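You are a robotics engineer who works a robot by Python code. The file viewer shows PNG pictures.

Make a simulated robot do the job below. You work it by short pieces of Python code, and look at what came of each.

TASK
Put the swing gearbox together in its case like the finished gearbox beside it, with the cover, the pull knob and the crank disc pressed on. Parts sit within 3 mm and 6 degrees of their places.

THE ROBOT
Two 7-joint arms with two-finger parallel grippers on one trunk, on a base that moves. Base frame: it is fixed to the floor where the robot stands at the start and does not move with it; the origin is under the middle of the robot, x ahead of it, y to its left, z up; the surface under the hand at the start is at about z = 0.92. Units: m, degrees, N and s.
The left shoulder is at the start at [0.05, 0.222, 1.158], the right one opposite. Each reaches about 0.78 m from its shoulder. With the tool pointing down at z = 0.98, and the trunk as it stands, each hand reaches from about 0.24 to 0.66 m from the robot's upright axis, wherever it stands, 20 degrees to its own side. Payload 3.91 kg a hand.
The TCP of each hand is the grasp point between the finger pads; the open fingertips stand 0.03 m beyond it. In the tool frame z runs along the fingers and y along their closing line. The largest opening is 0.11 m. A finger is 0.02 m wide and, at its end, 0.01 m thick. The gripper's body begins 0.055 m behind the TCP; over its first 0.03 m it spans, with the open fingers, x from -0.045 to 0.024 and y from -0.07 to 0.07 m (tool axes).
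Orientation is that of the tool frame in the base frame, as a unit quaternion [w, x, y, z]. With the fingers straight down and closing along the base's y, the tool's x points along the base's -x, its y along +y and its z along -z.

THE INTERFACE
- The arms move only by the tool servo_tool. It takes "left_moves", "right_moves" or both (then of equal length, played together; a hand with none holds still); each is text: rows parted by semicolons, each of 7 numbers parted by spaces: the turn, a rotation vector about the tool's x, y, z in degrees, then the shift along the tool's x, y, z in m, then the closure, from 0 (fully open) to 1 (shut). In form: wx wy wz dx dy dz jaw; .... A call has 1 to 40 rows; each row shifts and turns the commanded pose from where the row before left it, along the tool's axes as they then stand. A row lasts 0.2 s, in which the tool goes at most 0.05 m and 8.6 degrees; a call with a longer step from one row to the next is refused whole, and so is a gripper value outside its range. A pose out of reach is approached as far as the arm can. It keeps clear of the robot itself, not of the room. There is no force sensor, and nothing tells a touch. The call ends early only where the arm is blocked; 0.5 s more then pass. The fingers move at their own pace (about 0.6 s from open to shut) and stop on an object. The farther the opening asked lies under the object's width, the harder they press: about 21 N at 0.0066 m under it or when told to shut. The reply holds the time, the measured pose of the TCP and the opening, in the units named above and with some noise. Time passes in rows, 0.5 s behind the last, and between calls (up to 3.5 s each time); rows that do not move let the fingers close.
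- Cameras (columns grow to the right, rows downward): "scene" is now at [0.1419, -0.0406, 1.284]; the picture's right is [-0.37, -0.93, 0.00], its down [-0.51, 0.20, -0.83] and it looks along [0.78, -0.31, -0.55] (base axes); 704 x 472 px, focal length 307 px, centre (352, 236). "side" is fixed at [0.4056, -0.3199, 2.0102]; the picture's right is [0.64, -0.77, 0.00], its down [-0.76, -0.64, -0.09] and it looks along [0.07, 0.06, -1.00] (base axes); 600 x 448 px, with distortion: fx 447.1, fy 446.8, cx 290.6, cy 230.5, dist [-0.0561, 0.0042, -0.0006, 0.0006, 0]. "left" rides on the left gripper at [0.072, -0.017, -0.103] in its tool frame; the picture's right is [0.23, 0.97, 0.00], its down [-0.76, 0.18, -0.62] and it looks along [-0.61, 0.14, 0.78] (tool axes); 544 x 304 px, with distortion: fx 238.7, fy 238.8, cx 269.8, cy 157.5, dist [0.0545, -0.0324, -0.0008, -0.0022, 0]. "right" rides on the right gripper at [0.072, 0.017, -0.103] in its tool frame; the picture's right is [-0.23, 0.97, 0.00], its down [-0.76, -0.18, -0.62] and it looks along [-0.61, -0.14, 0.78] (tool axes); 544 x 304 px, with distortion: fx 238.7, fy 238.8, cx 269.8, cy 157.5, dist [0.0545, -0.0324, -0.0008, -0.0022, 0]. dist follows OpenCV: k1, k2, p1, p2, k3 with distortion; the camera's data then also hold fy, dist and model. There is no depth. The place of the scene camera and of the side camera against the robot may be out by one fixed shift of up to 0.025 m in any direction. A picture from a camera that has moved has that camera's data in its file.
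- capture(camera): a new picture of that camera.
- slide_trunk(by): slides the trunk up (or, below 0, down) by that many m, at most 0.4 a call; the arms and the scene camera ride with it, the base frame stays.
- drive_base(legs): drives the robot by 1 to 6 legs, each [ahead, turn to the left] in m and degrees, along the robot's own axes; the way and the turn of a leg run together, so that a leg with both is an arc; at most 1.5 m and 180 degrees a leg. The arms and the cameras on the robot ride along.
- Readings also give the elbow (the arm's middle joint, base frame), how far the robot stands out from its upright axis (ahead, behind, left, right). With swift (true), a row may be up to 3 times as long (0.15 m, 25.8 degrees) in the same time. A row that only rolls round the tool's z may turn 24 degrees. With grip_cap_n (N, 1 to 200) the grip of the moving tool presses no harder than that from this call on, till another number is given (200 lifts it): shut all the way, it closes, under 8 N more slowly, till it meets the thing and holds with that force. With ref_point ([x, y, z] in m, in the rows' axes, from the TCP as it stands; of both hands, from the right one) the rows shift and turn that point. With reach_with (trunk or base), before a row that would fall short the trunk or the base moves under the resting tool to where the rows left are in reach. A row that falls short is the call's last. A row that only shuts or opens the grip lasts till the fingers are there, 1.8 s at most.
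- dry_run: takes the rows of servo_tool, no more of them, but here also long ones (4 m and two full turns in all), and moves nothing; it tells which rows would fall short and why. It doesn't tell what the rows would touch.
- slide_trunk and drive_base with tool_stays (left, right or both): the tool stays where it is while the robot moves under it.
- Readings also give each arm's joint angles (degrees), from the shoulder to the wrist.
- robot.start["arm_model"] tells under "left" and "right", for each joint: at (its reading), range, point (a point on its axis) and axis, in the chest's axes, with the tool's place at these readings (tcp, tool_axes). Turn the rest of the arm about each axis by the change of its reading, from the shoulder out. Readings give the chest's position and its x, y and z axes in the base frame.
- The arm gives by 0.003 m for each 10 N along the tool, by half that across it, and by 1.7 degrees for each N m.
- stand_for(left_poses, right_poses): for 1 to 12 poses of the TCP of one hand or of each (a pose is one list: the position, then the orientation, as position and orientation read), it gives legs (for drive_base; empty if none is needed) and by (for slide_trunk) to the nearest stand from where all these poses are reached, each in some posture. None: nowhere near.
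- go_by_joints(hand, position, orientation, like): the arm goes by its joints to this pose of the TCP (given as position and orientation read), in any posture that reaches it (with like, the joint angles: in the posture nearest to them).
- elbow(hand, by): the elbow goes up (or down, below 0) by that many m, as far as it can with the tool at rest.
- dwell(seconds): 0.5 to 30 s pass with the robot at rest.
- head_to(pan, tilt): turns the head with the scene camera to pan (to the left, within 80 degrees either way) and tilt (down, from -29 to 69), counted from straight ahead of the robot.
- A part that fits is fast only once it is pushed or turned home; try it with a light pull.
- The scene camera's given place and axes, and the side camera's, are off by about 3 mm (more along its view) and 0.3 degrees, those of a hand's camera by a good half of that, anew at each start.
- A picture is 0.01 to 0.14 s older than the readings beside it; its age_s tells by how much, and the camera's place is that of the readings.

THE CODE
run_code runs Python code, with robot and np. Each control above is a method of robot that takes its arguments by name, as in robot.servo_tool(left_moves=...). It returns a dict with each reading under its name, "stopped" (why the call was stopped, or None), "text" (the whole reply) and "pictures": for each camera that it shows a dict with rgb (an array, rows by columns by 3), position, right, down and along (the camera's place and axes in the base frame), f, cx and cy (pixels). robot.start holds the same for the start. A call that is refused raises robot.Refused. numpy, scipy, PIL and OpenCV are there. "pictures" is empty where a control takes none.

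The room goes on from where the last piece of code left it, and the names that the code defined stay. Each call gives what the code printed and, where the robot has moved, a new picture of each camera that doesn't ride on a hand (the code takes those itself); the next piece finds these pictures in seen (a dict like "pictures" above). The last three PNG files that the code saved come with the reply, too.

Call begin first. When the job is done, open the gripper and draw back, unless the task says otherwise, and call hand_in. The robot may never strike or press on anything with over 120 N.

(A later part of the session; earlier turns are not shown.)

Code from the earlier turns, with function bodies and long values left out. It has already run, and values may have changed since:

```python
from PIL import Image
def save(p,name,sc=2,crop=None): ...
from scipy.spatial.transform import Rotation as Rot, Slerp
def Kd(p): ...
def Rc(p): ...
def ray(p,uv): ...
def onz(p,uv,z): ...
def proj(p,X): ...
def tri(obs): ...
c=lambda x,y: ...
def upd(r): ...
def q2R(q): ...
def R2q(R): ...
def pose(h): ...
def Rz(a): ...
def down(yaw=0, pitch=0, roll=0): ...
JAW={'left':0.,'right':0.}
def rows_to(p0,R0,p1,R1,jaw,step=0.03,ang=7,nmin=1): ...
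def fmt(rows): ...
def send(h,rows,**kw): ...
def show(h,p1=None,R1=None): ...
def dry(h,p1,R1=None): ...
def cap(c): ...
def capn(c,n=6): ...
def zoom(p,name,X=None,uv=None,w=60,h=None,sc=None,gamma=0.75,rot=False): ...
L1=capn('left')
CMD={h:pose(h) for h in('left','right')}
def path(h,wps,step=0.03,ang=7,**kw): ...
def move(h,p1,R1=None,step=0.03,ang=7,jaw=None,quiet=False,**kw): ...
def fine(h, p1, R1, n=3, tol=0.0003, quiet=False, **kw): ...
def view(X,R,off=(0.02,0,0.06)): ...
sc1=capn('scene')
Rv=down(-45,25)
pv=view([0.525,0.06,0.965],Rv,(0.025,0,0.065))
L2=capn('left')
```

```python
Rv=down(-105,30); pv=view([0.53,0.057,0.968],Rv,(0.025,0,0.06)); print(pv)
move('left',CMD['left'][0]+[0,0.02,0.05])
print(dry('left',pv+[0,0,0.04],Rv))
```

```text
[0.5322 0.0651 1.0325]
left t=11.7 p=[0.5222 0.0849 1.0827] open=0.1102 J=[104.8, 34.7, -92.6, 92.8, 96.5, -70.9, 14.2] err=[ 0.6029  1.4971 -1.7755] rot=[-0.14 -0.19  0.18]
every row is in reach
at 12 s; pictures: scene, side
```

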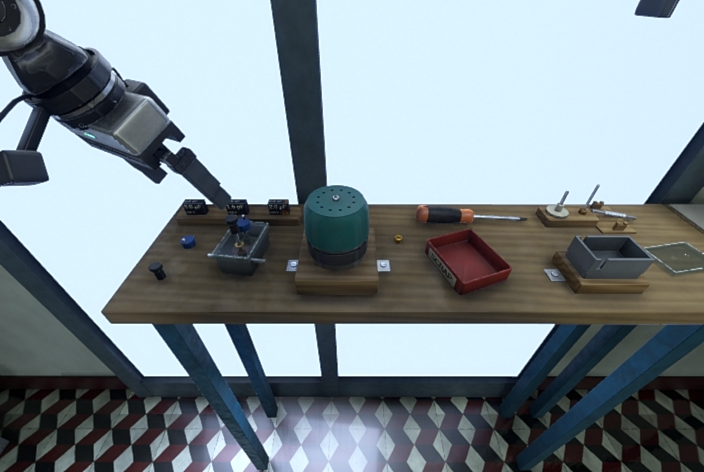

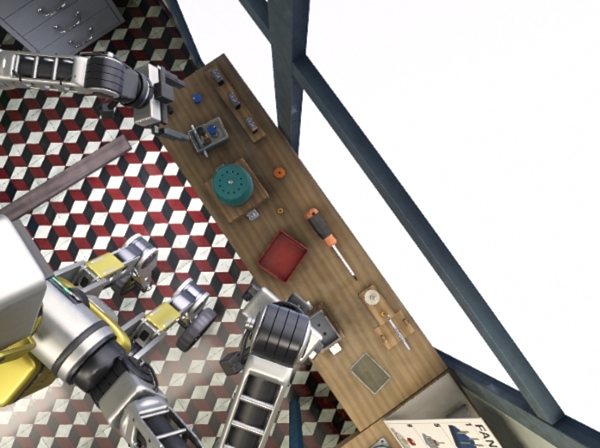

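```python
move('left',pv+[0,0.02,0.04],Rv); move('left',pv,Rv); send('left',[[0]*7])
L3=capn('left'); zoom(L3,'a.png',X=[0.535,0.057,0.975],w=85,h=65,rot=True,gamma=0.6)
Rv=down(-105,55); pv=view([0.53,0.057,0.975],Rv,(0.02,0,0.06)); print(pv)
move('left',pv+[0,0.01,0.01],Rv); send('left',[[0]*7])
L4=capn('left'); zoom(L4,'b.png',X=[0.535,0.057,0.975],w=85,h=65,rot=True,gamma=0.6)
```

```text
left t=14.0 p=[0.5322 0.0858 1.0725] open=0.1102 J=[94.5, 26.8, -82.1, 65.3, 116.7, -87.9, -64.4] err=[0.039  0.7351 0.0385] rot=[ 0.06 -0.03 -0.14]
left t=14.8 p=[0.5321 0.0658 1.0321] open=0.1102 J=[90.2, 25.0, -82.8, 66.2, 113.9, -83.4, -64.0] err=[-0.061   0.7351 -0.3615] rot=[ 0.22 -0.18 -0.02]
a.png origin 201 7 scale 7
[0.5398 0.0934 1.0258]
left t=16.4 p=[0.5405 0.1047 1.0354] open=0.1102 J=[79.6, 31.0, -72.0, 58.3, 129.5, -85.0, -79.4] err=[ 0.7483  1.3062 -0.3976] rot=[ 0.05 -0.22  0.  ]
b.png origin 205 -3 scale 7
at 17 s; pictures: scene, side, a.png, b.png
```

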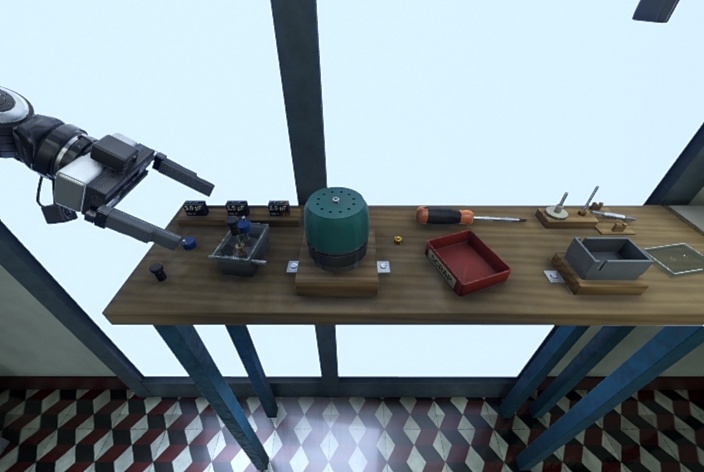

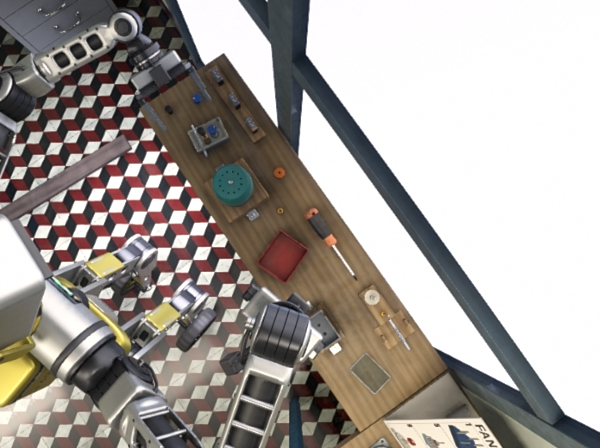

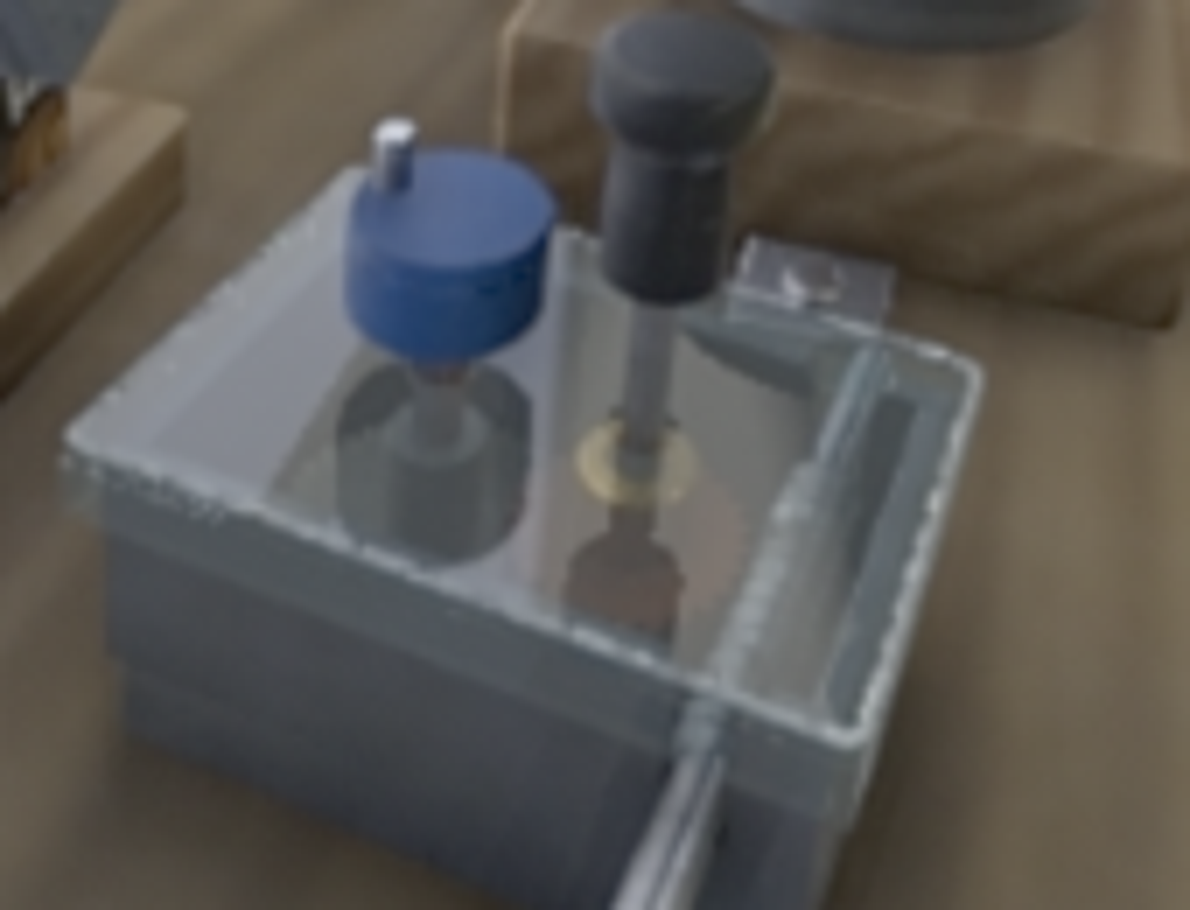

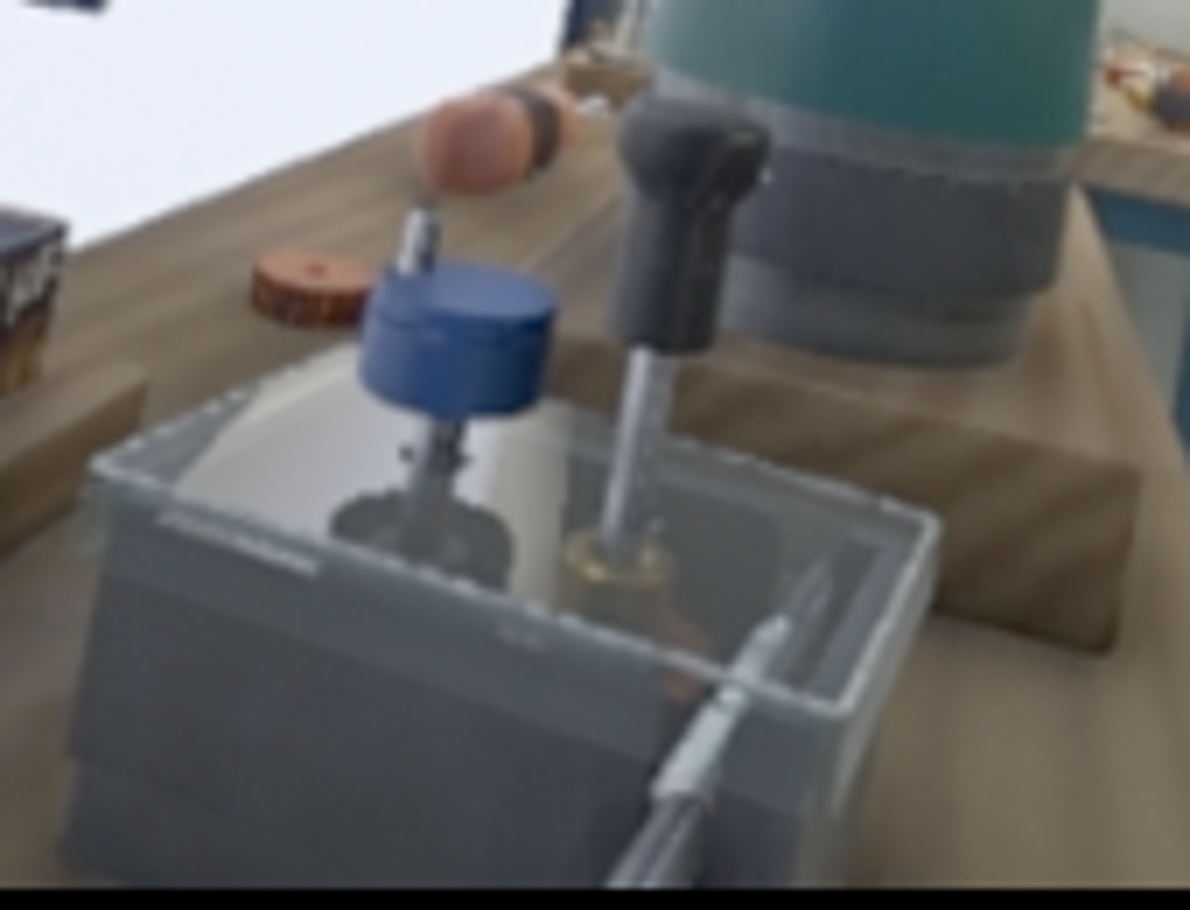

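```python
move('left',CMD['left'][0]+[0,0.01,0.04])
Rv=down(-105,-15); pv=view([0.535,0.057,0.965],Rv,(0.02,0,0.075)); print(pv)
pv[2]=max(pv[2],1.052)
move('left',pv+[0,0.02,0.03],Rv); move('left',pv,Rv); send('left',[[0]*7])
L5=capn('left'); zoom(L5,'a.png',X=[0.535,0.057,0.965],w=75,h=65,rot=True,gamma=0.6)
save(L5,'b.png',2)
```

```text
left t=17.6 p=[0.5411 0.1149 1.075 ] open=0.1102 J=[83.1, 31.5, -70.1, 57.7, 129.8, -88.8, -76.4] err=[ 1.3483  1.5062 -0.7976] rot=[ 0.41 -0.26  0.  ]
[0.525  0.0196 1.0323]
left t=20.4 p=[0.525  0.0397 1.082 ] open=0.1102 J=[106.4, 3.5, -97.4, 60.4, 95.7, -102.6, -50.7] err=[0.024  0.1103 0.    ] rot=[ 0.18  0.12 -0.38]
left t=21.2 p=[0.5273 0.0204 1.0507] open=0.1102 J=[103.1, 0.3, -98.1, 58.3, 93.9, -100.3, -49.2] err=[ 2.324   0.8103 -1.3   ] rot=[ 0.24  0.01 -0.23]
a.png origin 200 -1 scale 8
at 22 s; pictures: scene, side, a.png, b.png
```

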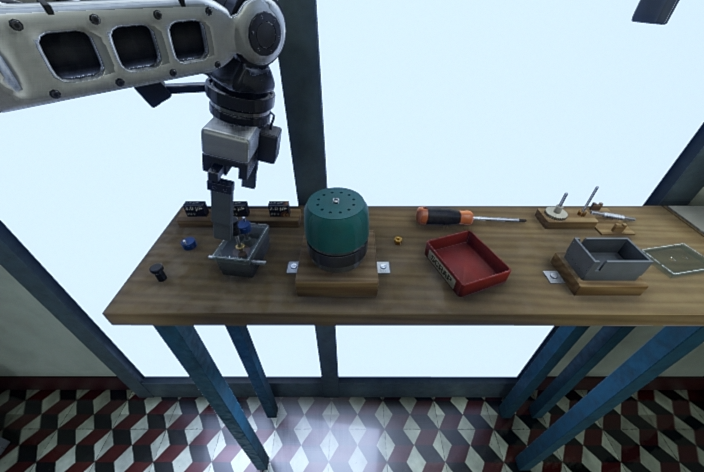

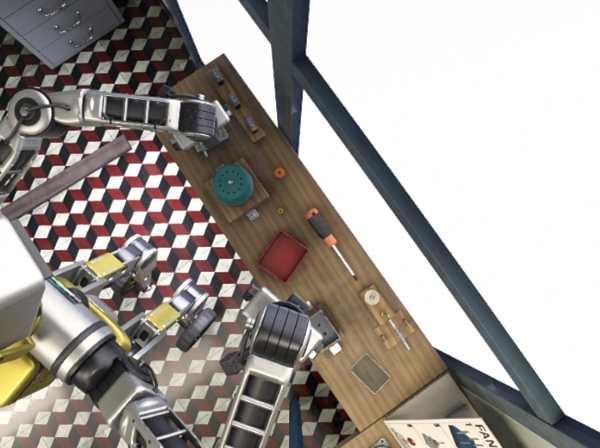

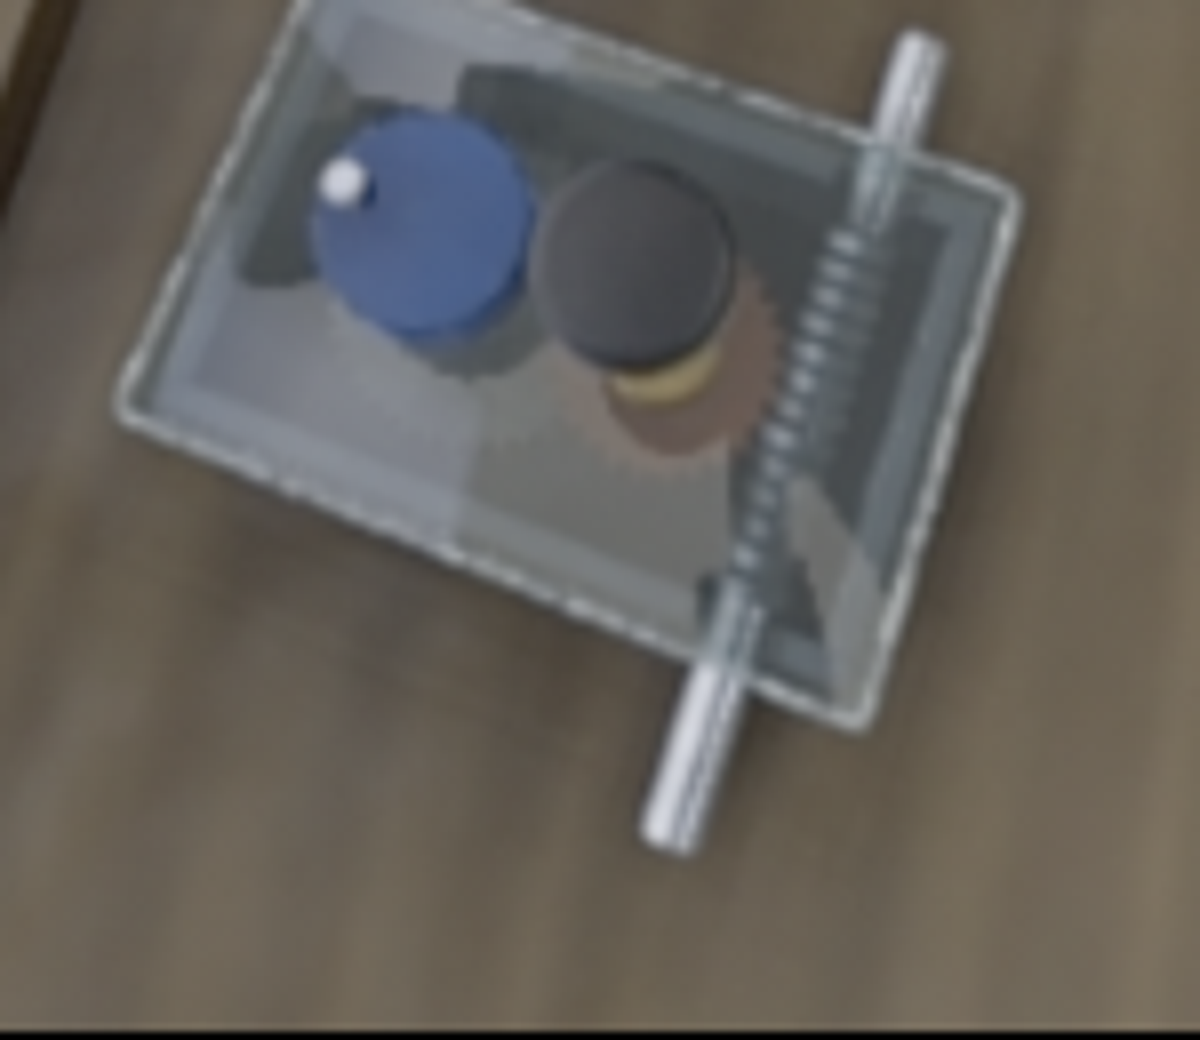

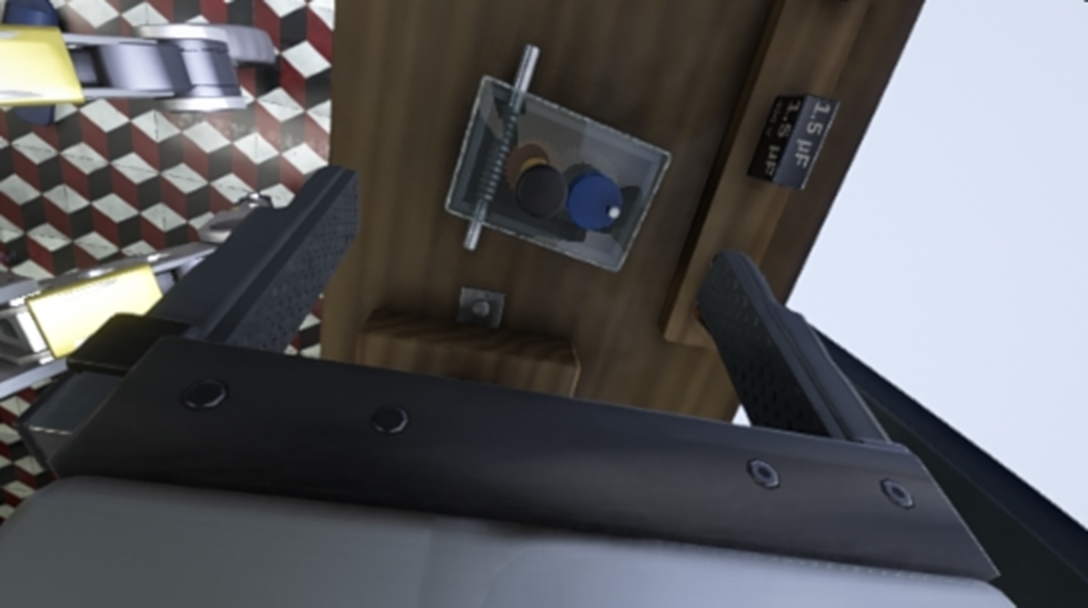

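```python
def Z(x0,y0,sc,W=None,H=None):
    def f(x,y):
        if W: x,y=W-1-x,H-1-y
        return np.array((x0+(x+.5)/sc-.5,y0+(y+.5)/sc-.5))
    return f
z1=Z(183,32,10);z2=Z(207,1,8,1120,1120);z3=Z(201,7,7,1190,910);z4=Z(205,-3,7,1190,910);z5=Z(200,-1,8,1200,1040)
OB={'pin':[(L1,z1(456,973)),(L3,z3(397,130)),(L4,z4(425,213)),(L5,z5(342,181))],
'FR':[(L1,z1(378,143)),(L2,z2(1108,808)),(L3,z3(980,367)),(L4,z4(937,520)),(L5,z5(1018,197))],
'FL':[(L1,z1(955,380)),(L2,z2(448,875)),(L3,z3(853,743)),(L4,z4(838,713)),(L5,z5(862,725))],
'BL':[(L1,z1(680,1065)),(L2,z2(385,207)),(L3,z3(68,437)),(L4,z4(93,468)),(L5,z5(120,410))],
'BR':[(L1,z1(195,905)),(L3,z3(352,172))],
'wL':[(L1,z1(1062,512)),(L2,z2(208,877)),(L5,z5(667,848))],
'wR':[(L1,z1(183,168)),(L5,z5(925,35))],
'knob':[(L1,z1(525,785)),(L2,z2(772,135)),(L3,z3(683,55)),(L4,z4(695,120)),(L5,z5(630,262))],
'brass':[(L1,z1(578,555)),(L2,z2(705,570)),(L3,z3(637,463)),(L4,z4(617,560))],
'disc':[(L3,z3(453,207)),(L4,z4(465,292)),(L5,z5(423,218))]}
M={}
for k,o in OB.items():
    M[k],e=tri(o); print(k,M[k],np.array(e).ravel())
c0=(M['FR']+M['FL']+M['BL']+M['BR'])/4; ex=(M['BL']+M['BR']-M['FL']-M['FR']); ex[2]=0; ex/=np.linalg.norm(ex); ey=np.cross([0,0,1],ex)
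for k in M: d=M[k]-c0; print(k,np.array([d@ex,d@ey,d[2]])*1000)
```

```text
pin [0.5568 0.0284 0.9898] [-1.1 -1.1  0.4 -0.   0.5  0.9  0.2 -1.4]
FR [0.4896 0.0285 0.9631] [-0.9 -2.4 -0.2  1.8  0.1 -0.5  0.9  0.6  0.4 -1.5]
FL [0.5111 0.0774 0.9626] [-0.9 -2.2 -0.1  3.2 -0.6 -0.9  0.7 -0.1  0.6 -1.7]
BL [0.5855 0.0452 0.9624] [-1.2 -1.6 -0.1  1.7 -0.1 -0.9  1.   0.4  0.3 -1.7]
BR [ 0.5645 -0.0027  0.9638] [ 0.1 -0.3  0.2  0.2]
wL [0.5315 0.0885 0.9433] [-0.9 -1.7  0.4  1.5  0.8 -1.5]
wR [0.4959 0.0073 0.952 ] [-1.5  0.1 -0.1 -1.5]
knob [0.5287 0.0404 1.007 ] [-1.4 -1.   0.   1.6 -0.3 -0.9  0.5  0.2  0.1 -1.7]
brass [0.5285 0.041  0.9583] [-0.3 -1.7  0.7  1.9 -0.1 -0.7  0.6  0.3]
disc [0.5501 0.0296 0.9813] [-0.  -0.2  0.2  0.2 -0.2  0. ]
pin [20.9978 -0.5296 26.8038]
FR [-40.8571 -26.7115   0.1   ]
FL [-40.2332  26.7115  -0.3759]
BL [40.8232 26.1338 -0.5472]
BR [ 40.2671 -26.1338   0.8231]
wL [-25.7184  44.9598 -19.6651]
wR [-26.8216 -43.7444 -11.007 ]
knob [-9.5751 -0.4736 43.9721]
brass [-9.9594  0.0178 -4.699 ]
disc [14.4014 -2.0797 18.3443]
at 22 s; pictures: none, as the robot has not moved
```

```python
from scipy.optimize import least_squares
COR={'left':np.zeros(6),'right':np.zeros(6)}
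def corr(p,c):
    q=dict(p); R=Rc(p); 
    u,s,vt=np.linalg.svd(R); R=u@vt
    q['position']=p['position']+R@c[:3]; R2=R@Rot.from_rotvec(c[3:6]).as_matrix()
    q['right'],q['down'],q['along']=R2.T
    return q
def BA(OB,sp=0.003,sr=0.005,loss='soft_l1'):
    keys=list(OB); X0=[tri(OB[k])[0] for k in keys]
    def res(x):
        c=x[:6]; out=[]; cache={}
        for i,k in enumerate(keys):
            for p,uv in OB[k]:
                if id(p) not in cache: cache[id(p)]=corr(p,c)
                out+=list(proj(cache[id(p)],x[6+3*i:9+3*i])[0]-uv)
        return np.r_[out,c[:3]/sp*0.4,c[3:]/sr*0.4]
    s=least_squares(res,np.r_[np.zeros(6),np.ravel(X0)],x_scale=0.001,loss=loss,f_scale=0.7)
    cov=np.linalg.inv(s.jac.T@s.jac)*np.mean(s.fun**2)
    print('rms',np.sqrt(np.mean(s.fun[:-6]**2)),'t mm',s.x[:3]*1000,'r deg',np.degrees(s.x[3:6]),'sd',np.sqrt(np.diag(cov)[:3])*1000,np.degrees(np.sqrt(np.diag(cov)[3:6])))
    return s.x[:6],{k:s.x[6+3*i:9+3*i] for i,k in enumerate(keys)}
COR['left'],M=BA(OB)
c0=(M['FR']+M['FL']+M['BL']+M['BR'])/4; ex=(M['BL']+M['BR']-M['FL']-M['FR']); ex[2]=0; ex/=np.linalg.norm(ex); ey=np.cross([0,0,1],ex); print(c0,ex)
for k in M: d=M[k]-c0; print(k,np.array([d@ex,d@ey,d[2]])*1000, np.array(tri([(corr(p,COR['left']),uv) for p,uv in OB[k]])[1]).ravel())
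move('left',CMD['left'][0]+[0,0.02,0.08])
move('left',[0.45,0.15,1.15],down(-30))
print(dry('right',[0.34,-0.47,1.08],down(-15)))
```

```text
rms 0.5796787191925988 t mm [-0.763   0.9121  4.8543] r deg [ 1.0082 -0.4832  1.109 ] sd [0.9916 1.2548 2.9373] [0.2989 0.2686 0.3934]
[0.5359 0.0367 0.9622] [ 0.9102 -0.4143  0.    ]
pin [20.2509 -0.1826 26.7896] [-0.1 -0.3  0.3 -0.   0.4  0.3 -0.5 -0.1]
FR [-39.8896 -26.1927  -0.4798] [ 0.3 -1.2  0.   0.4 -0.1 -0.2  0.4  0.5  0.5  0.2]
FL [-39.8409  26.1927   0.3195] [-0.  -1.1  0.6  1.8 -0.9 -0.7  0.5 -0.1  0.3  0.3]
BL [39.5945 26.2507  0.7274] [-0.4 -0.3  0.2  2.  -0.7 -1.2  0.2 -0.8 -0.3 -0.1]
BR [ 40.136  -26.2507  -0.5672] [-0.1  0.3 -0.3 -0.3]
wL [-26.1362  44.3654 -18.2732] [ 0.  -0.5  0.8  0.5  0.   0.6]
wR [-25.9707 -43.4918 -15.237 ] [-0.1  0.  -0.  -0.1]
knob [-9.5408 -0.6367 43.6064] [-0.5 -0.8  0.4  1.  -0.1 -0.5  0.8  0.2 -0.6 -0.4]
brass [-9.5097 -0.3577 -4.8083] [-0.1 -0.6  0.2  1.3 -0.3 -0.3  0.2 -0.3]
disc [13.5949 -0.5344 19.163 ] [ 0.2 -0.3  0.1  0.3 -0.3  0.1]
left t=22.6 p=[0.5264 0.0409 1.1321] open=0.1102 J=[110.9, 1.6, -95.4, 54.8, 97.6, -107.2, -54.4] err=[1.424  1.3103 0.1   ] rot=[-0.   -0.02 -0.41]
left t=25.4 p=[0.4498 0.1502 1.149 ] open=0.1102 J=[121.1, 33.9, -100.1, 89.7, 115.4, -98.1, 25.2] err=[-0.2  0.2 -1. ] rot=[ 0.33 -0.09 -0.02]
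every row is in reach
at 25 s; pictures: scene, side
```

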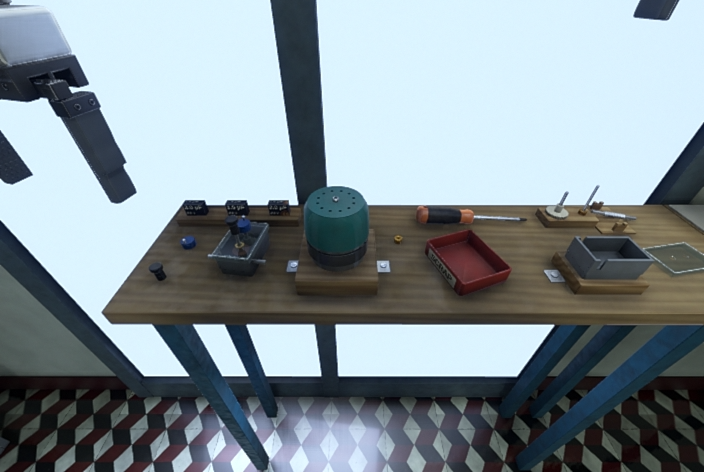

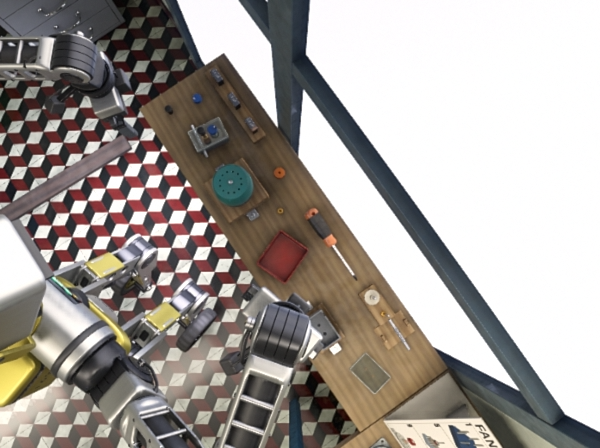

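```python
robot.head_to(pan=-50,tilt=35)
move('right',[0.36,-0.46,1.15],down(-15))
move('right',[0.36,-0.47,1.04],down(-15)); send('right',[[0]*7])
R1=capn('right'); save(R1,'a.png',2.5); zoom(R1,'b.png',X=[0.347,-0.467,0.96],w=85,h=65,rot=True,gamma=0.7)
```

```text
right t=28.4 p=[ 0.3609 -0.4592  1.1502] open=0.11 J=[-5.7, 112.1, 19.7, 93.7, -66.6, 101.0, -154.2] err=[0.9 0.8 0.2] rot=[ 0.1  -0.13  0.07]
right t=29.6 p=[ 0.3605 -0.4688  1.0394] open=0.11 J=[-6.1, 100.0, 10.6, 101.4, -79.3, 92.2, -152.2] err=[ 0.5  1.2 -0.6] rot=[ 0.1  -0.13  0.41]
b.png origin 178 5 scale 7
at 30 s; pictures: scene, side, a.png, b.png
```

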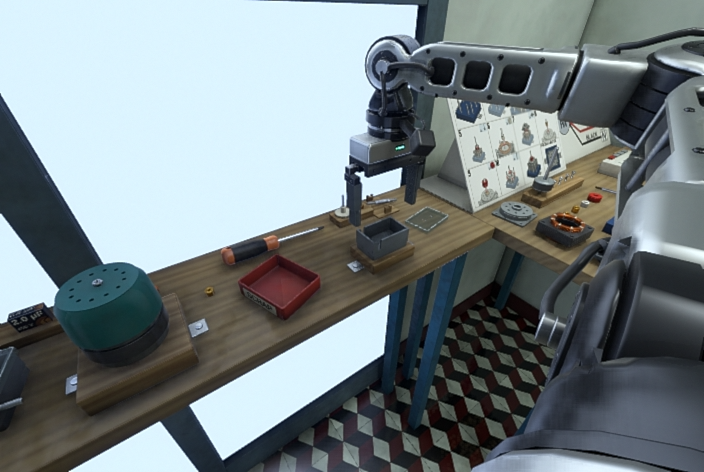

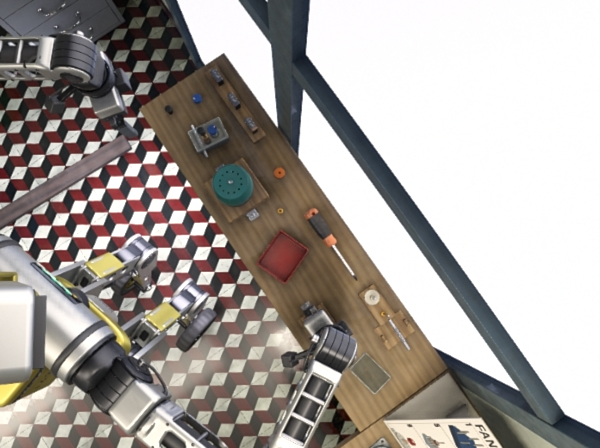

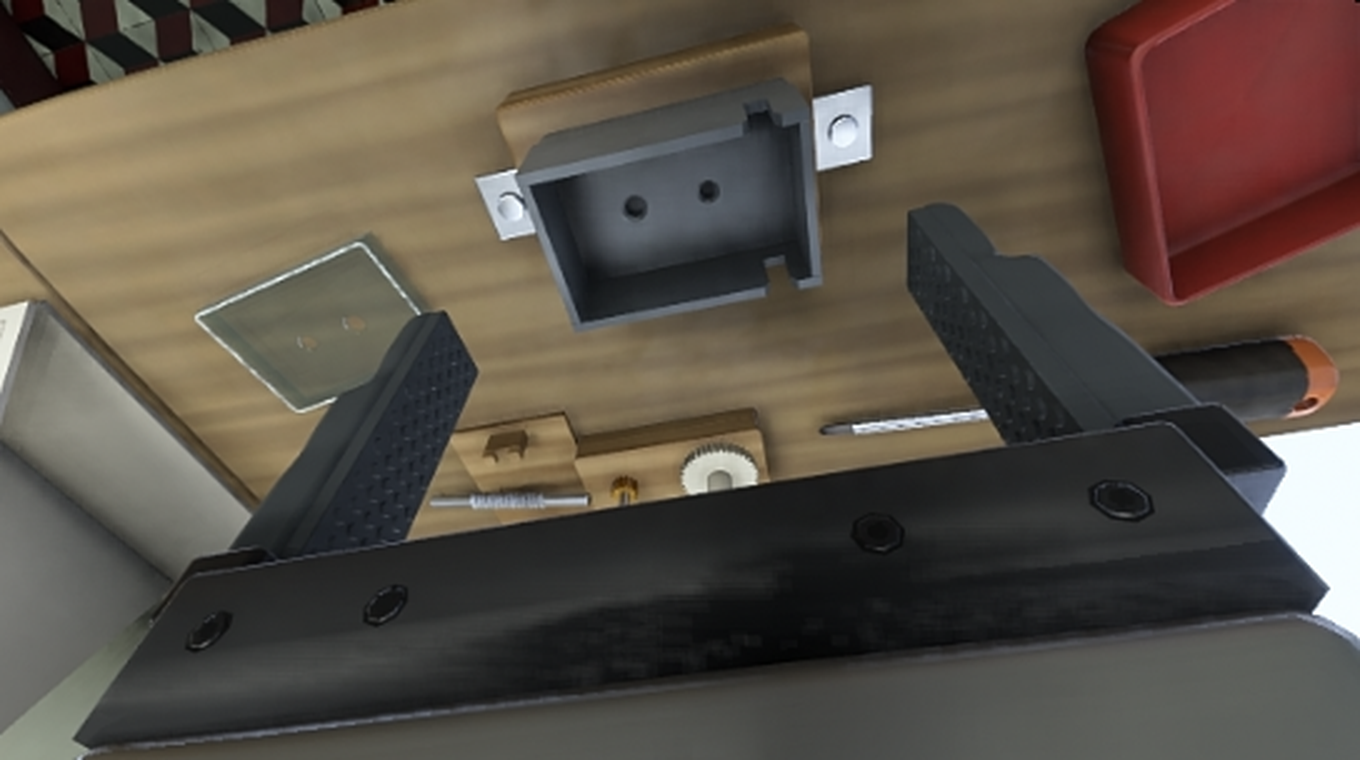

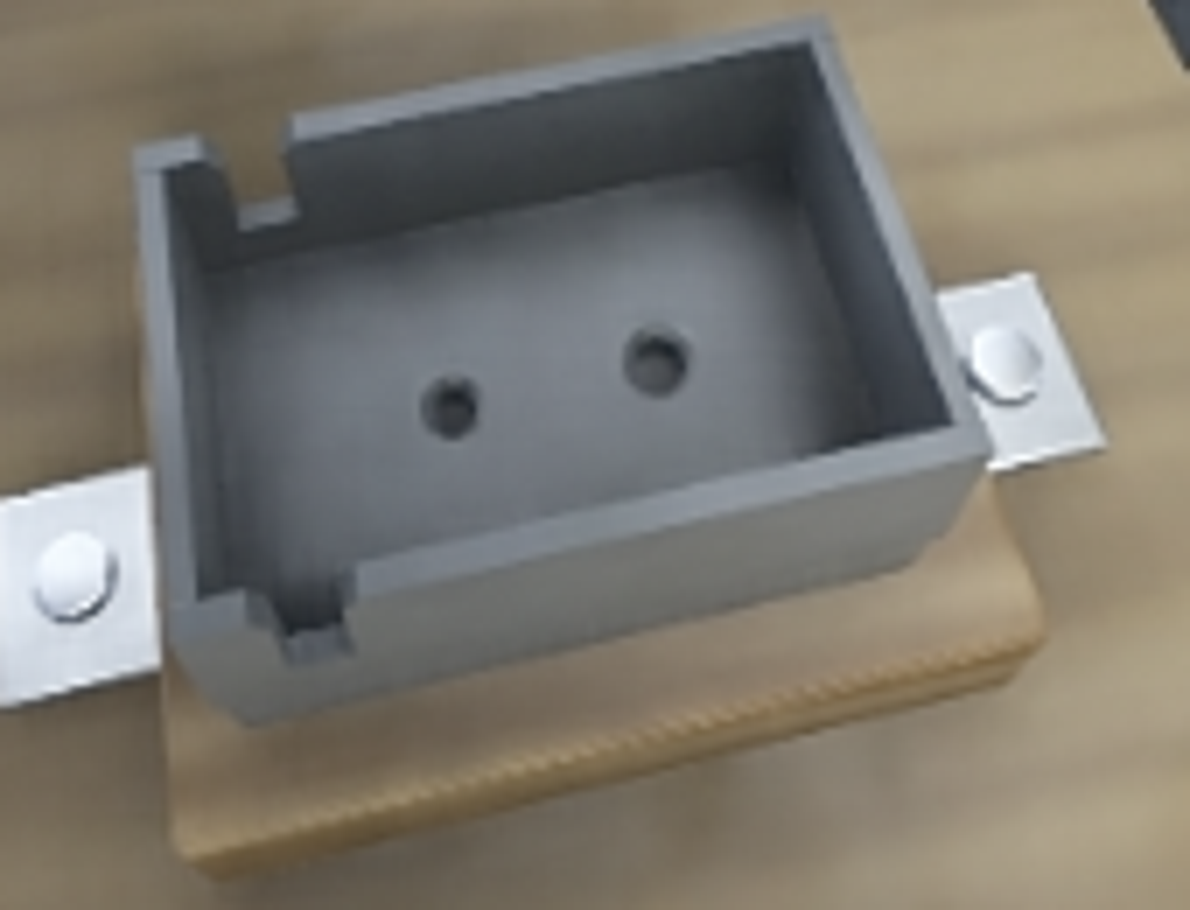

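```python
move('right',[0.40,-0.52,1.08],down(-30))
print(dry('right',[0.46,-0.56,1.05],down(-30,10)))
move('right',[0.46,-0.56,1.05],down(-30,10)); send('right',[[0]*7])
R2=capn('right'); save(R2,'a.png',2.5); zoom(R2,'b.png',X=[0.475,-0.57,0.95],w=110,h=65,sc=6,rot=True,gamma=0.8)
```

```text
right t=30.9 p=[ 0.4016 -0.5188  1.0819] open=0.11 J=[-21.5, 113.7, 17.8, 80.7, -67.4, 88.6, -151.6] err=[1.6 1.2 1.9] rot=[ 0.11 -0.03  0.09]
every row is in reach
right t=31.9 p=[ 0.4601 -0.5581  1.0512] open=0.11 J=[-36.2, 117.8, 22.0, 69.7, -67.0, 73.2, -157.5] err=[0.1 1.9 1.2] rot=[-0.04  0.03 -0.03]
b.png origin 158 12 scale 6
at 32 s; pictures: scene, side, a.png, b.png
```

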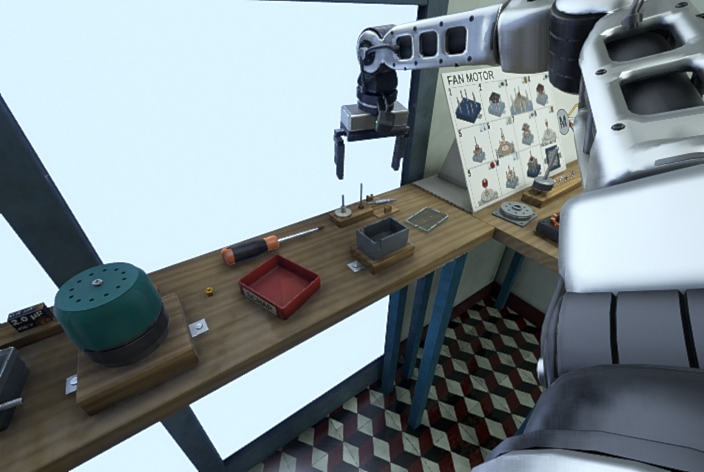

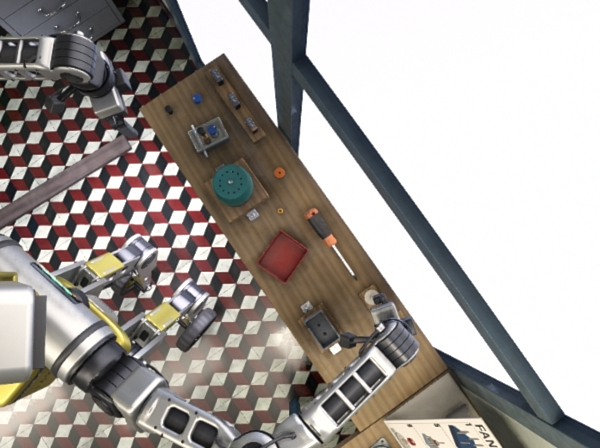

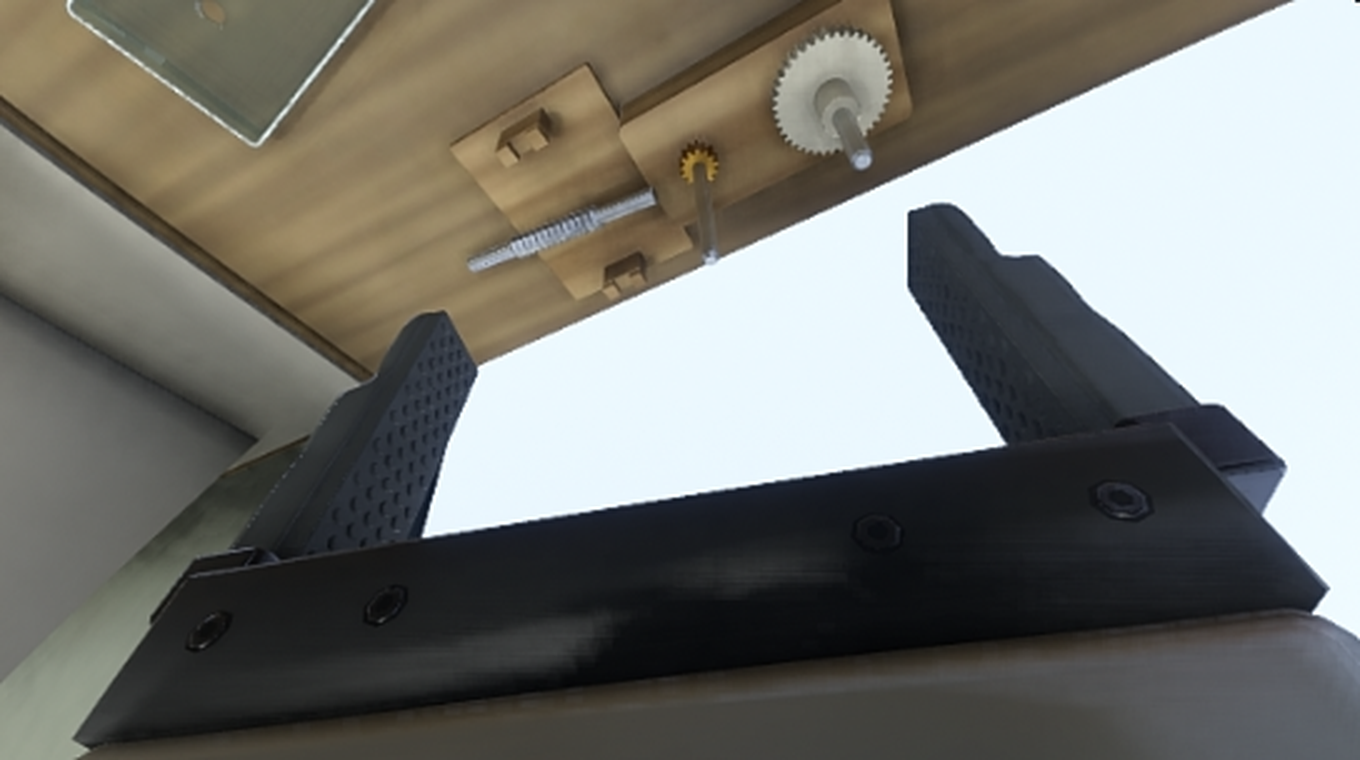

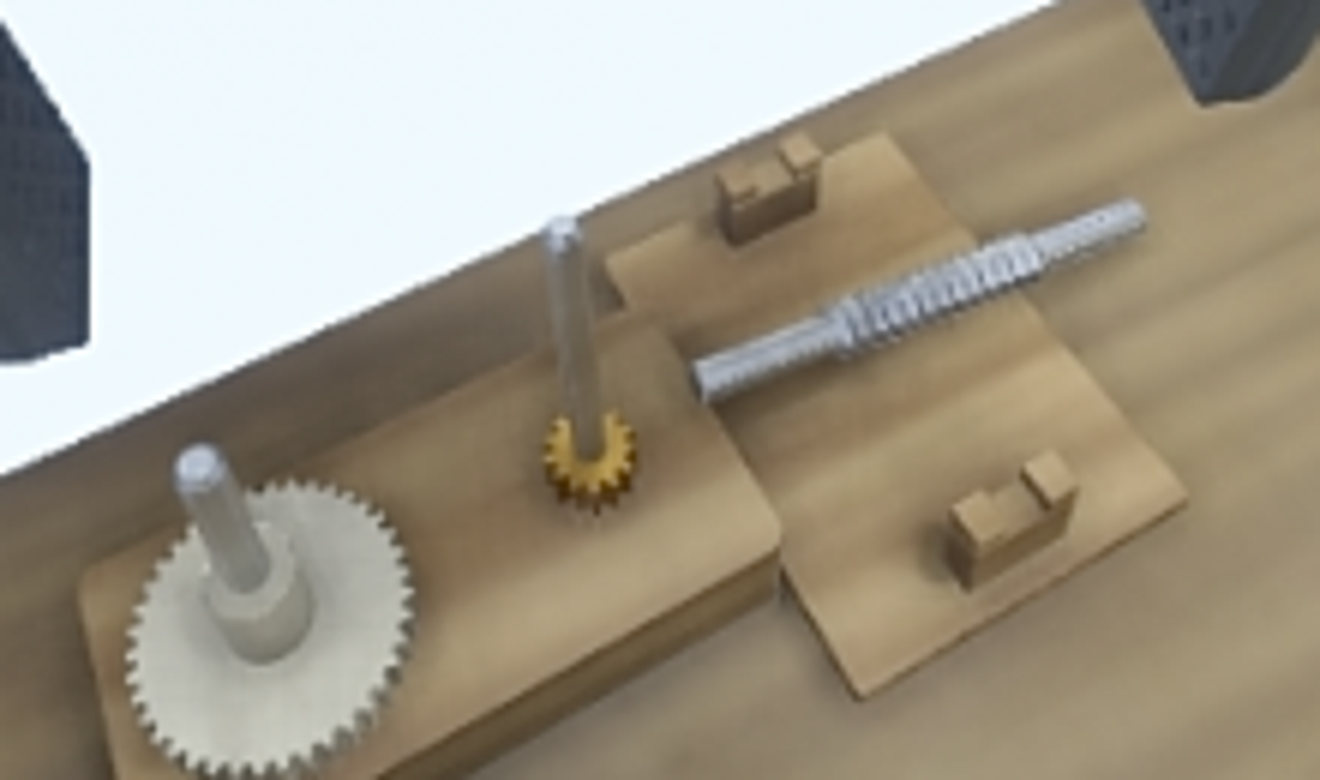

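```python
move('right',[0.42,-0.52,1.08],down(-20,0))
C0=np.array([0.347,-0.462,0.96])
RV=[R1]
specs=[(-15,-12,(0.02,0,0.09)),(-15,20,(0.02,0,0.08)),(-55,0,(0.015,0,0.08)),(-105,0,(0.015,0,0.08)),(-105,-10,(0.02,0,0.13)),(-60,15,(0.0,0.03,0.12)),(-15,0,(0.0,-0.04,0.14)),(25,0,(0.015,0,0.08)),(65,0,(0.015,0,0.08)),(-15,0,(0.0,0.04,0.08))]
for yaw,pit,off in specs:
    Rv=down(yaw,pit); pv=view(C0,Rv,off)
    t=dry('right',pv,Rv)
    if 'every row' not in t: print(yaw,pit,t); continue
    move('right',pv,Rv); send('right',[[0]*7]*2)
    RV.append(capn('right',4))
def mosaic(ps,name,nc=3,sc=1):
    ims=[p['rgb'] for p in ps]
    while len(ims)%nc: ims.append(ims[0]*0)
    a=np.vstack([np.hstack(ims[i:i+nc]) for i in range(0,len(ims),nc)]); save(a,name,sc)
mosaic(RV,'a.png')
```

```text
right t=33.3 p=[ 0.4198 -0.5202  1.0804] open=0.11 J=[-28.0, 117.1, 21.0, 75.8, -64.6, 86.9, -163.4] err=[-0.2 -0.2  0.4] rot=[ 0.    0.   -0.04]
right t=34.4 p=[ 0.3825 -0.4698  1.0451] open=0.11 J=[-29.7, 117.0, 19.2, 85.4, -61.5, 91.0, -160.9] err=[-1.4708  2.1063  1.2249] rot=[-0.07  0.05 -0.01]
right t=36.3 p=[ 0.3388 -0.4592  1.0425] open=0.11 J=[-10.2, 66.3, 40.0, 121.9, -109.1, 108.3, -151.5] err=[0.0758 0.5825 0.4842] rot=[-0.13 -0.43  0.17]
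right t=38.6 p=[ 0.3553 -0.4732  1.0416] open=0.11 J=[-11.3, 94.0, 20.8, 101.6, -84.4, 98.5, -111.6] err=[-0.3036  1.0873  1.6   ] rot=[-0.26  0.   -0.13]
right t=41.0 p=[ 0.3427 -0.4759  1.0407] open=0.11 J=[-6.6, 87.9, 21.4, 103.7, -88.8, 104.8, -61.7] err=[-0.4177  0.5889  0.7   ] rot=[-0.25 -0.05  0.05]
right t=42.3 p=[ 0.3367 -0.5022  1.0862] open=0.11 J=[-1.3, 85.3, 27.4, 93.2, -83.2, 112.8, -69.7] err=[0.6404 0.6301 1.648 ] rot=[ 0.04 -0.26  0.12]
right t=44.9 p=[ 0.305  -0.4483  1.0758] open=0.11 J=[-21.1, 80.2, 47.9, 124.1, -99.4, 115.9, -97.5] err=[-0.4901  1.8027 -0.1111] rot=[ 0.06 -0.16  0.12]
right t=47.3 p=[ 0.3565 -0.4232  1.1005] open=0.11 J=[-27.2, 100.6, 45.1, 104.4, -76.0, 104.3, -142.6] err=[-0.8528  0.163   0.5   ] rot=[0.26 0.2  0.3 ]
25 0 right hand would fall short: row 4, 5 (row 4: joint 7 at its end (1 is at the shoulder); short by 0.01 m and 6.0 degrees; another posture of the arm reaches the last pose; with reach_with the robot looks for a place from which the rows are in reach)
65 0 right hand would fall short: row 4, 5, 6, 7, 8, 9, 10 (row 4: joint 7 at its end (1 is at the shoulder); short by 0.003 m and 3.0 degrees; another posture of the arm reaches the last pose; with reach_with the robot looks for a place from which the rows are in reach)
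right t=49.1 p=[ 0.3369 -0.5007  1.0403] open=0.11 J=[-25.7, 86.2, 42.1, 100.4, -90.3, 106.6, -156.8] err=[ 0.2528 -0.063   0.3   ] rot=[ 0.11 -0.01  0.07]
at 50 s; pictures: scene, side, a.png
```

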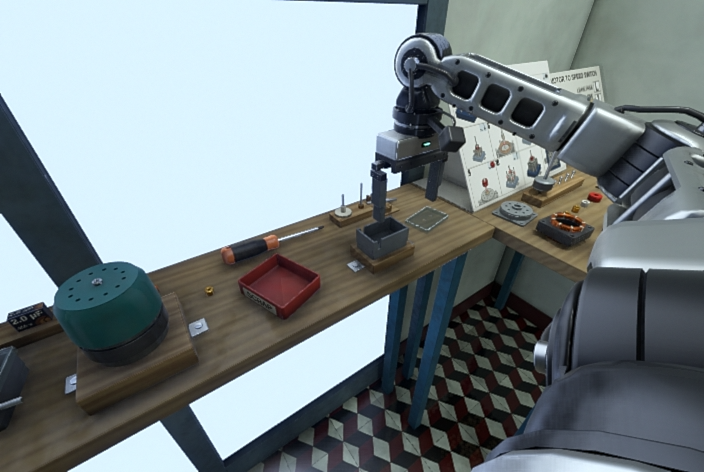

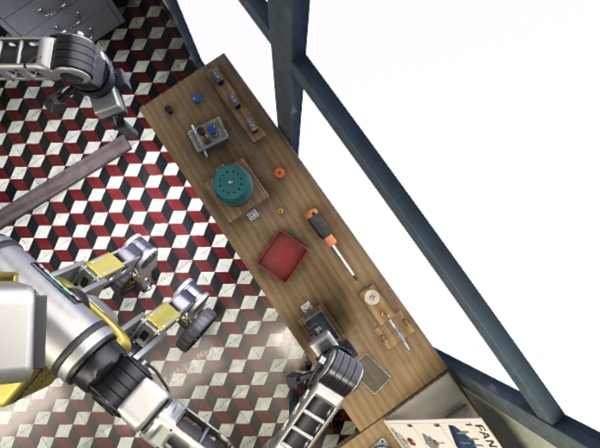

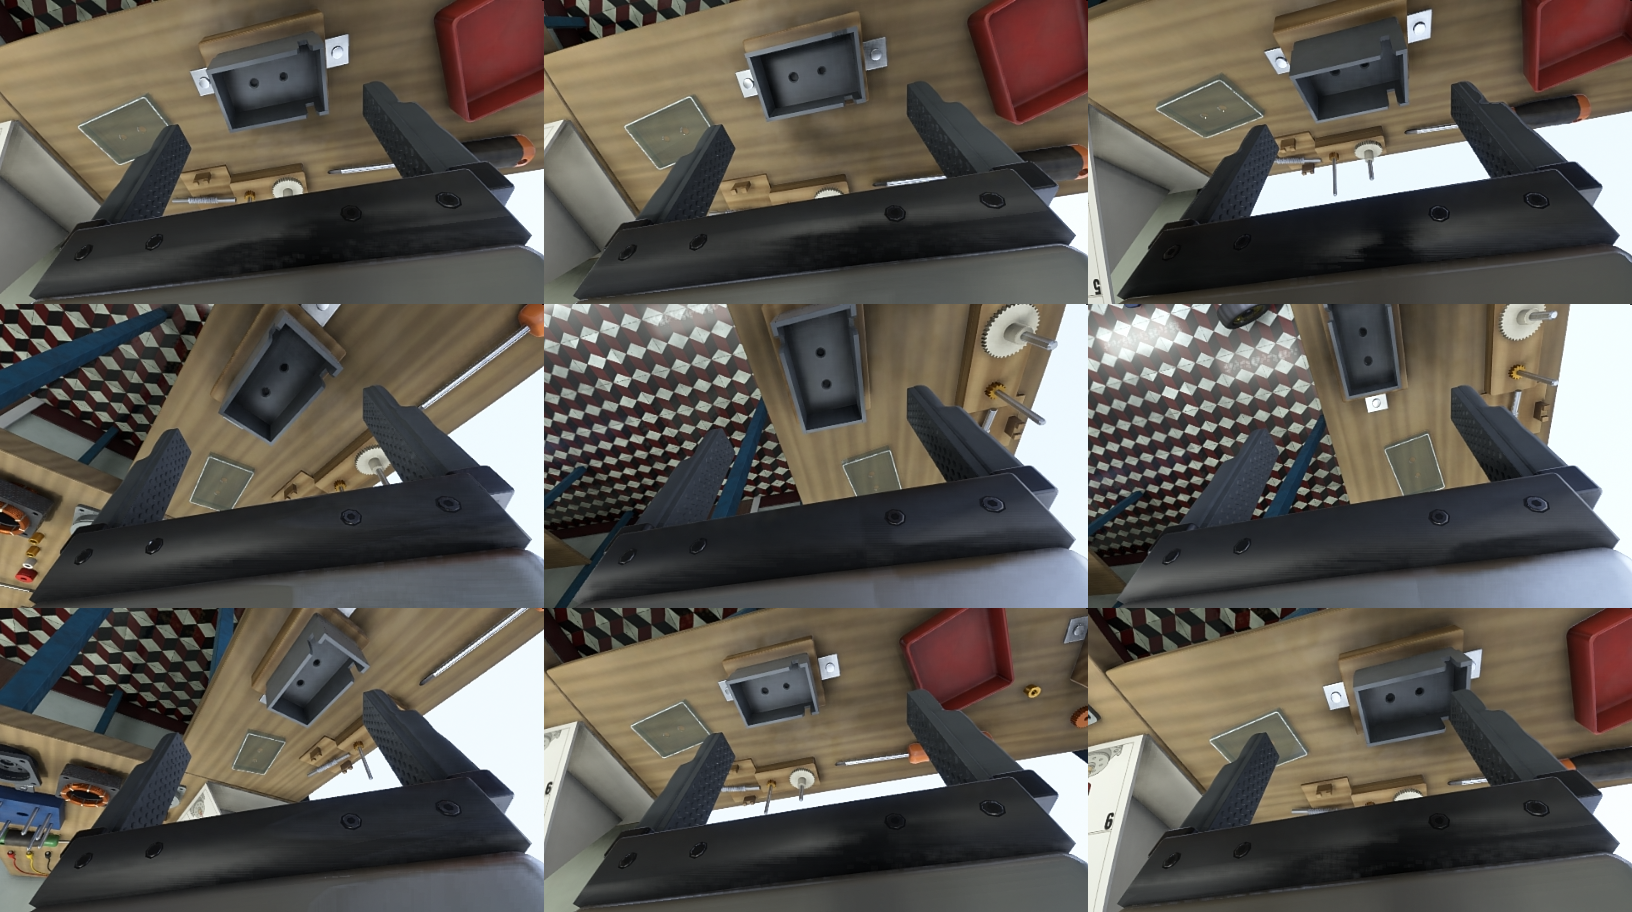

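```python
from scipy.ndimage import map_coordinates, gaussian_filter
zr1=Z(178,5,7,1190,910)
print(tri([(RV[0],zr1(657,360)),(RV[4],(282,80)),(RV[1],(249,76.5))]))
print(tri([(RV[0],zr1(450,406)),(RV[4],(277,48)),(RV[1],(277.5,70))]))
print(tri([(RV[0],zr1(825,14)),(RV[4],(864-544,425-304)),(RV[3],(270,442-304))]))
print(tri([(RV[0],zr1(992,453)),(RV[4],(804-544,432-304)),(RV[3],(219,404-304))]))
print(tri([(RV[0],zr1(135,148)),(RV[3],(341,368-304)),(RV[2],(1408-1088,102))]))
```

```text
(array([ 0.3537, -0.4786,  0.9552]), [array([ 0.5, -1.1]), array([0.6, 1.2]), array([0.4, 0.3])])
(array([ 0.3605, -0.4556,  0.9539]), [array([ 0.3, -1. ]), array([0.1, 1. ]), array([0.5, 0.8])])
(array([ 0.3689, -0.5073,  0.9842]), [array([ 0.9, -2.8]), array([-0.9, -1.7]), array([0.3, 4.4])])
(array([ 0.3225, -0.4965,  0.9744]), [array([ 1.8, -5. ]), array([-0.9, -1.4]), array([1. , 6.3])])
(array([ 0.3917, -0.4342,  0.9797]), [array([-0.1, -2.5]), array([1.1, 2. ]), array([0.3, 0.4])])
at 50 s; pictures: none, as the robot has not moved
```

```python
from PIL import ImageDraw
def tile(p,uv,w,h,sc,gamma=0.7,marks=None,lines=None,grid=10):
    x0,y0=int(round(uv[0]-w)),int(round(uv[1]-h))
    a=(255*(p.get('rgbf',p['rgb'])/255.)**gamma).clip(0,255).astype(np.uint8)
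    im=Image.fromarray(a).crop((x0,y0,x0+2*w,y0+2*h)).resize((2*w*sc,2*h*sc),Image.BICUBIC)
    d=ImageDraw.Draw(im); T=lambda u,v:((u-x0+.5)*sc-.5,(v-y0+.5)*sc-.5)
    if grid:
        for u in range(x0//grid*grid+grid,x0+2*w,grid):
            x,_=T(u,0); d.line([(x,0),(x,6)],fill='yellow'); d.text((x-8,7),str(u),fill='yellow')
        for v in range(y0//grid*grid+grid,y0+2*h,grid):
            _,y=T(0,v); d.line([(0,y),(6,y)],fill='yellow'); d.text((8,y-5),str(v),fill='yellow')
    for m in (marks if marks is not None else []):
        x,y=T(*m); d.ellipse([x-1.5,y-1.5,x+1.5,y+1.5],fill='red')
    for l in (lines or []):
        d.line([T(*m) for m in l],fill=(0,255,0))
    return im,(x0,y0,sc)
def sheet(ims,name,nc=3):
    W,H=ims[0].size; nr=-(-len(ims)//nc); S=Image.new('RGB',(W*min(nc,len(ims)),H*nr))
    for i,im in enumerate(ims): S.paste(im,(i%nc*W,i//nc*H))
    S.save(name)
def caseR(c): return Rz(np.degrees(c[2]))
# c: cx,cy,yaw,ztop,a,b,t,zfloor,s1,s2,r1,r2
cs=np.array([0.3565,-0.4645,np.radians(-104.5),0.981,0.038,0.024,0.003,0.954,-0.0095,0.0135,0.0038,0.0043])
def W(c,P): return np.atleast_2d(P)@caseR(c).T+[c[0],c[1],0]
def rect(c,a,b,z): return W(c,[[a,b,z],[a,-b,z],[-a,-b,z],[-a,b,z],[a,b,z]])
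def circ(X,r,n=24):
    t=np.linspace(0,2*np.pi,n+1); return np.array(X)+r*np.c_[np.cos(t),np.sin(t),0*t]
def caselines(c):
    return [rect(c,c[4],c[5],c[3]),rect(c,c[4]-c[6],c[5]-c[6],c[3]),circ(W(c,[c[8],0,c[7]])[0],c[10]),circ(W(c,[c[9],0,c[7]])[0],c[11])]
ims=[tile(p,proj(p,[0.356,-0.465,0.97])[0],66,66,4,lines=[proj(p,l) for l in caselines(cs)],grid=20)[0] for p in RV]
sheet(ims,'a.png')
```

```text
at 50 s; pictures: a.png
```

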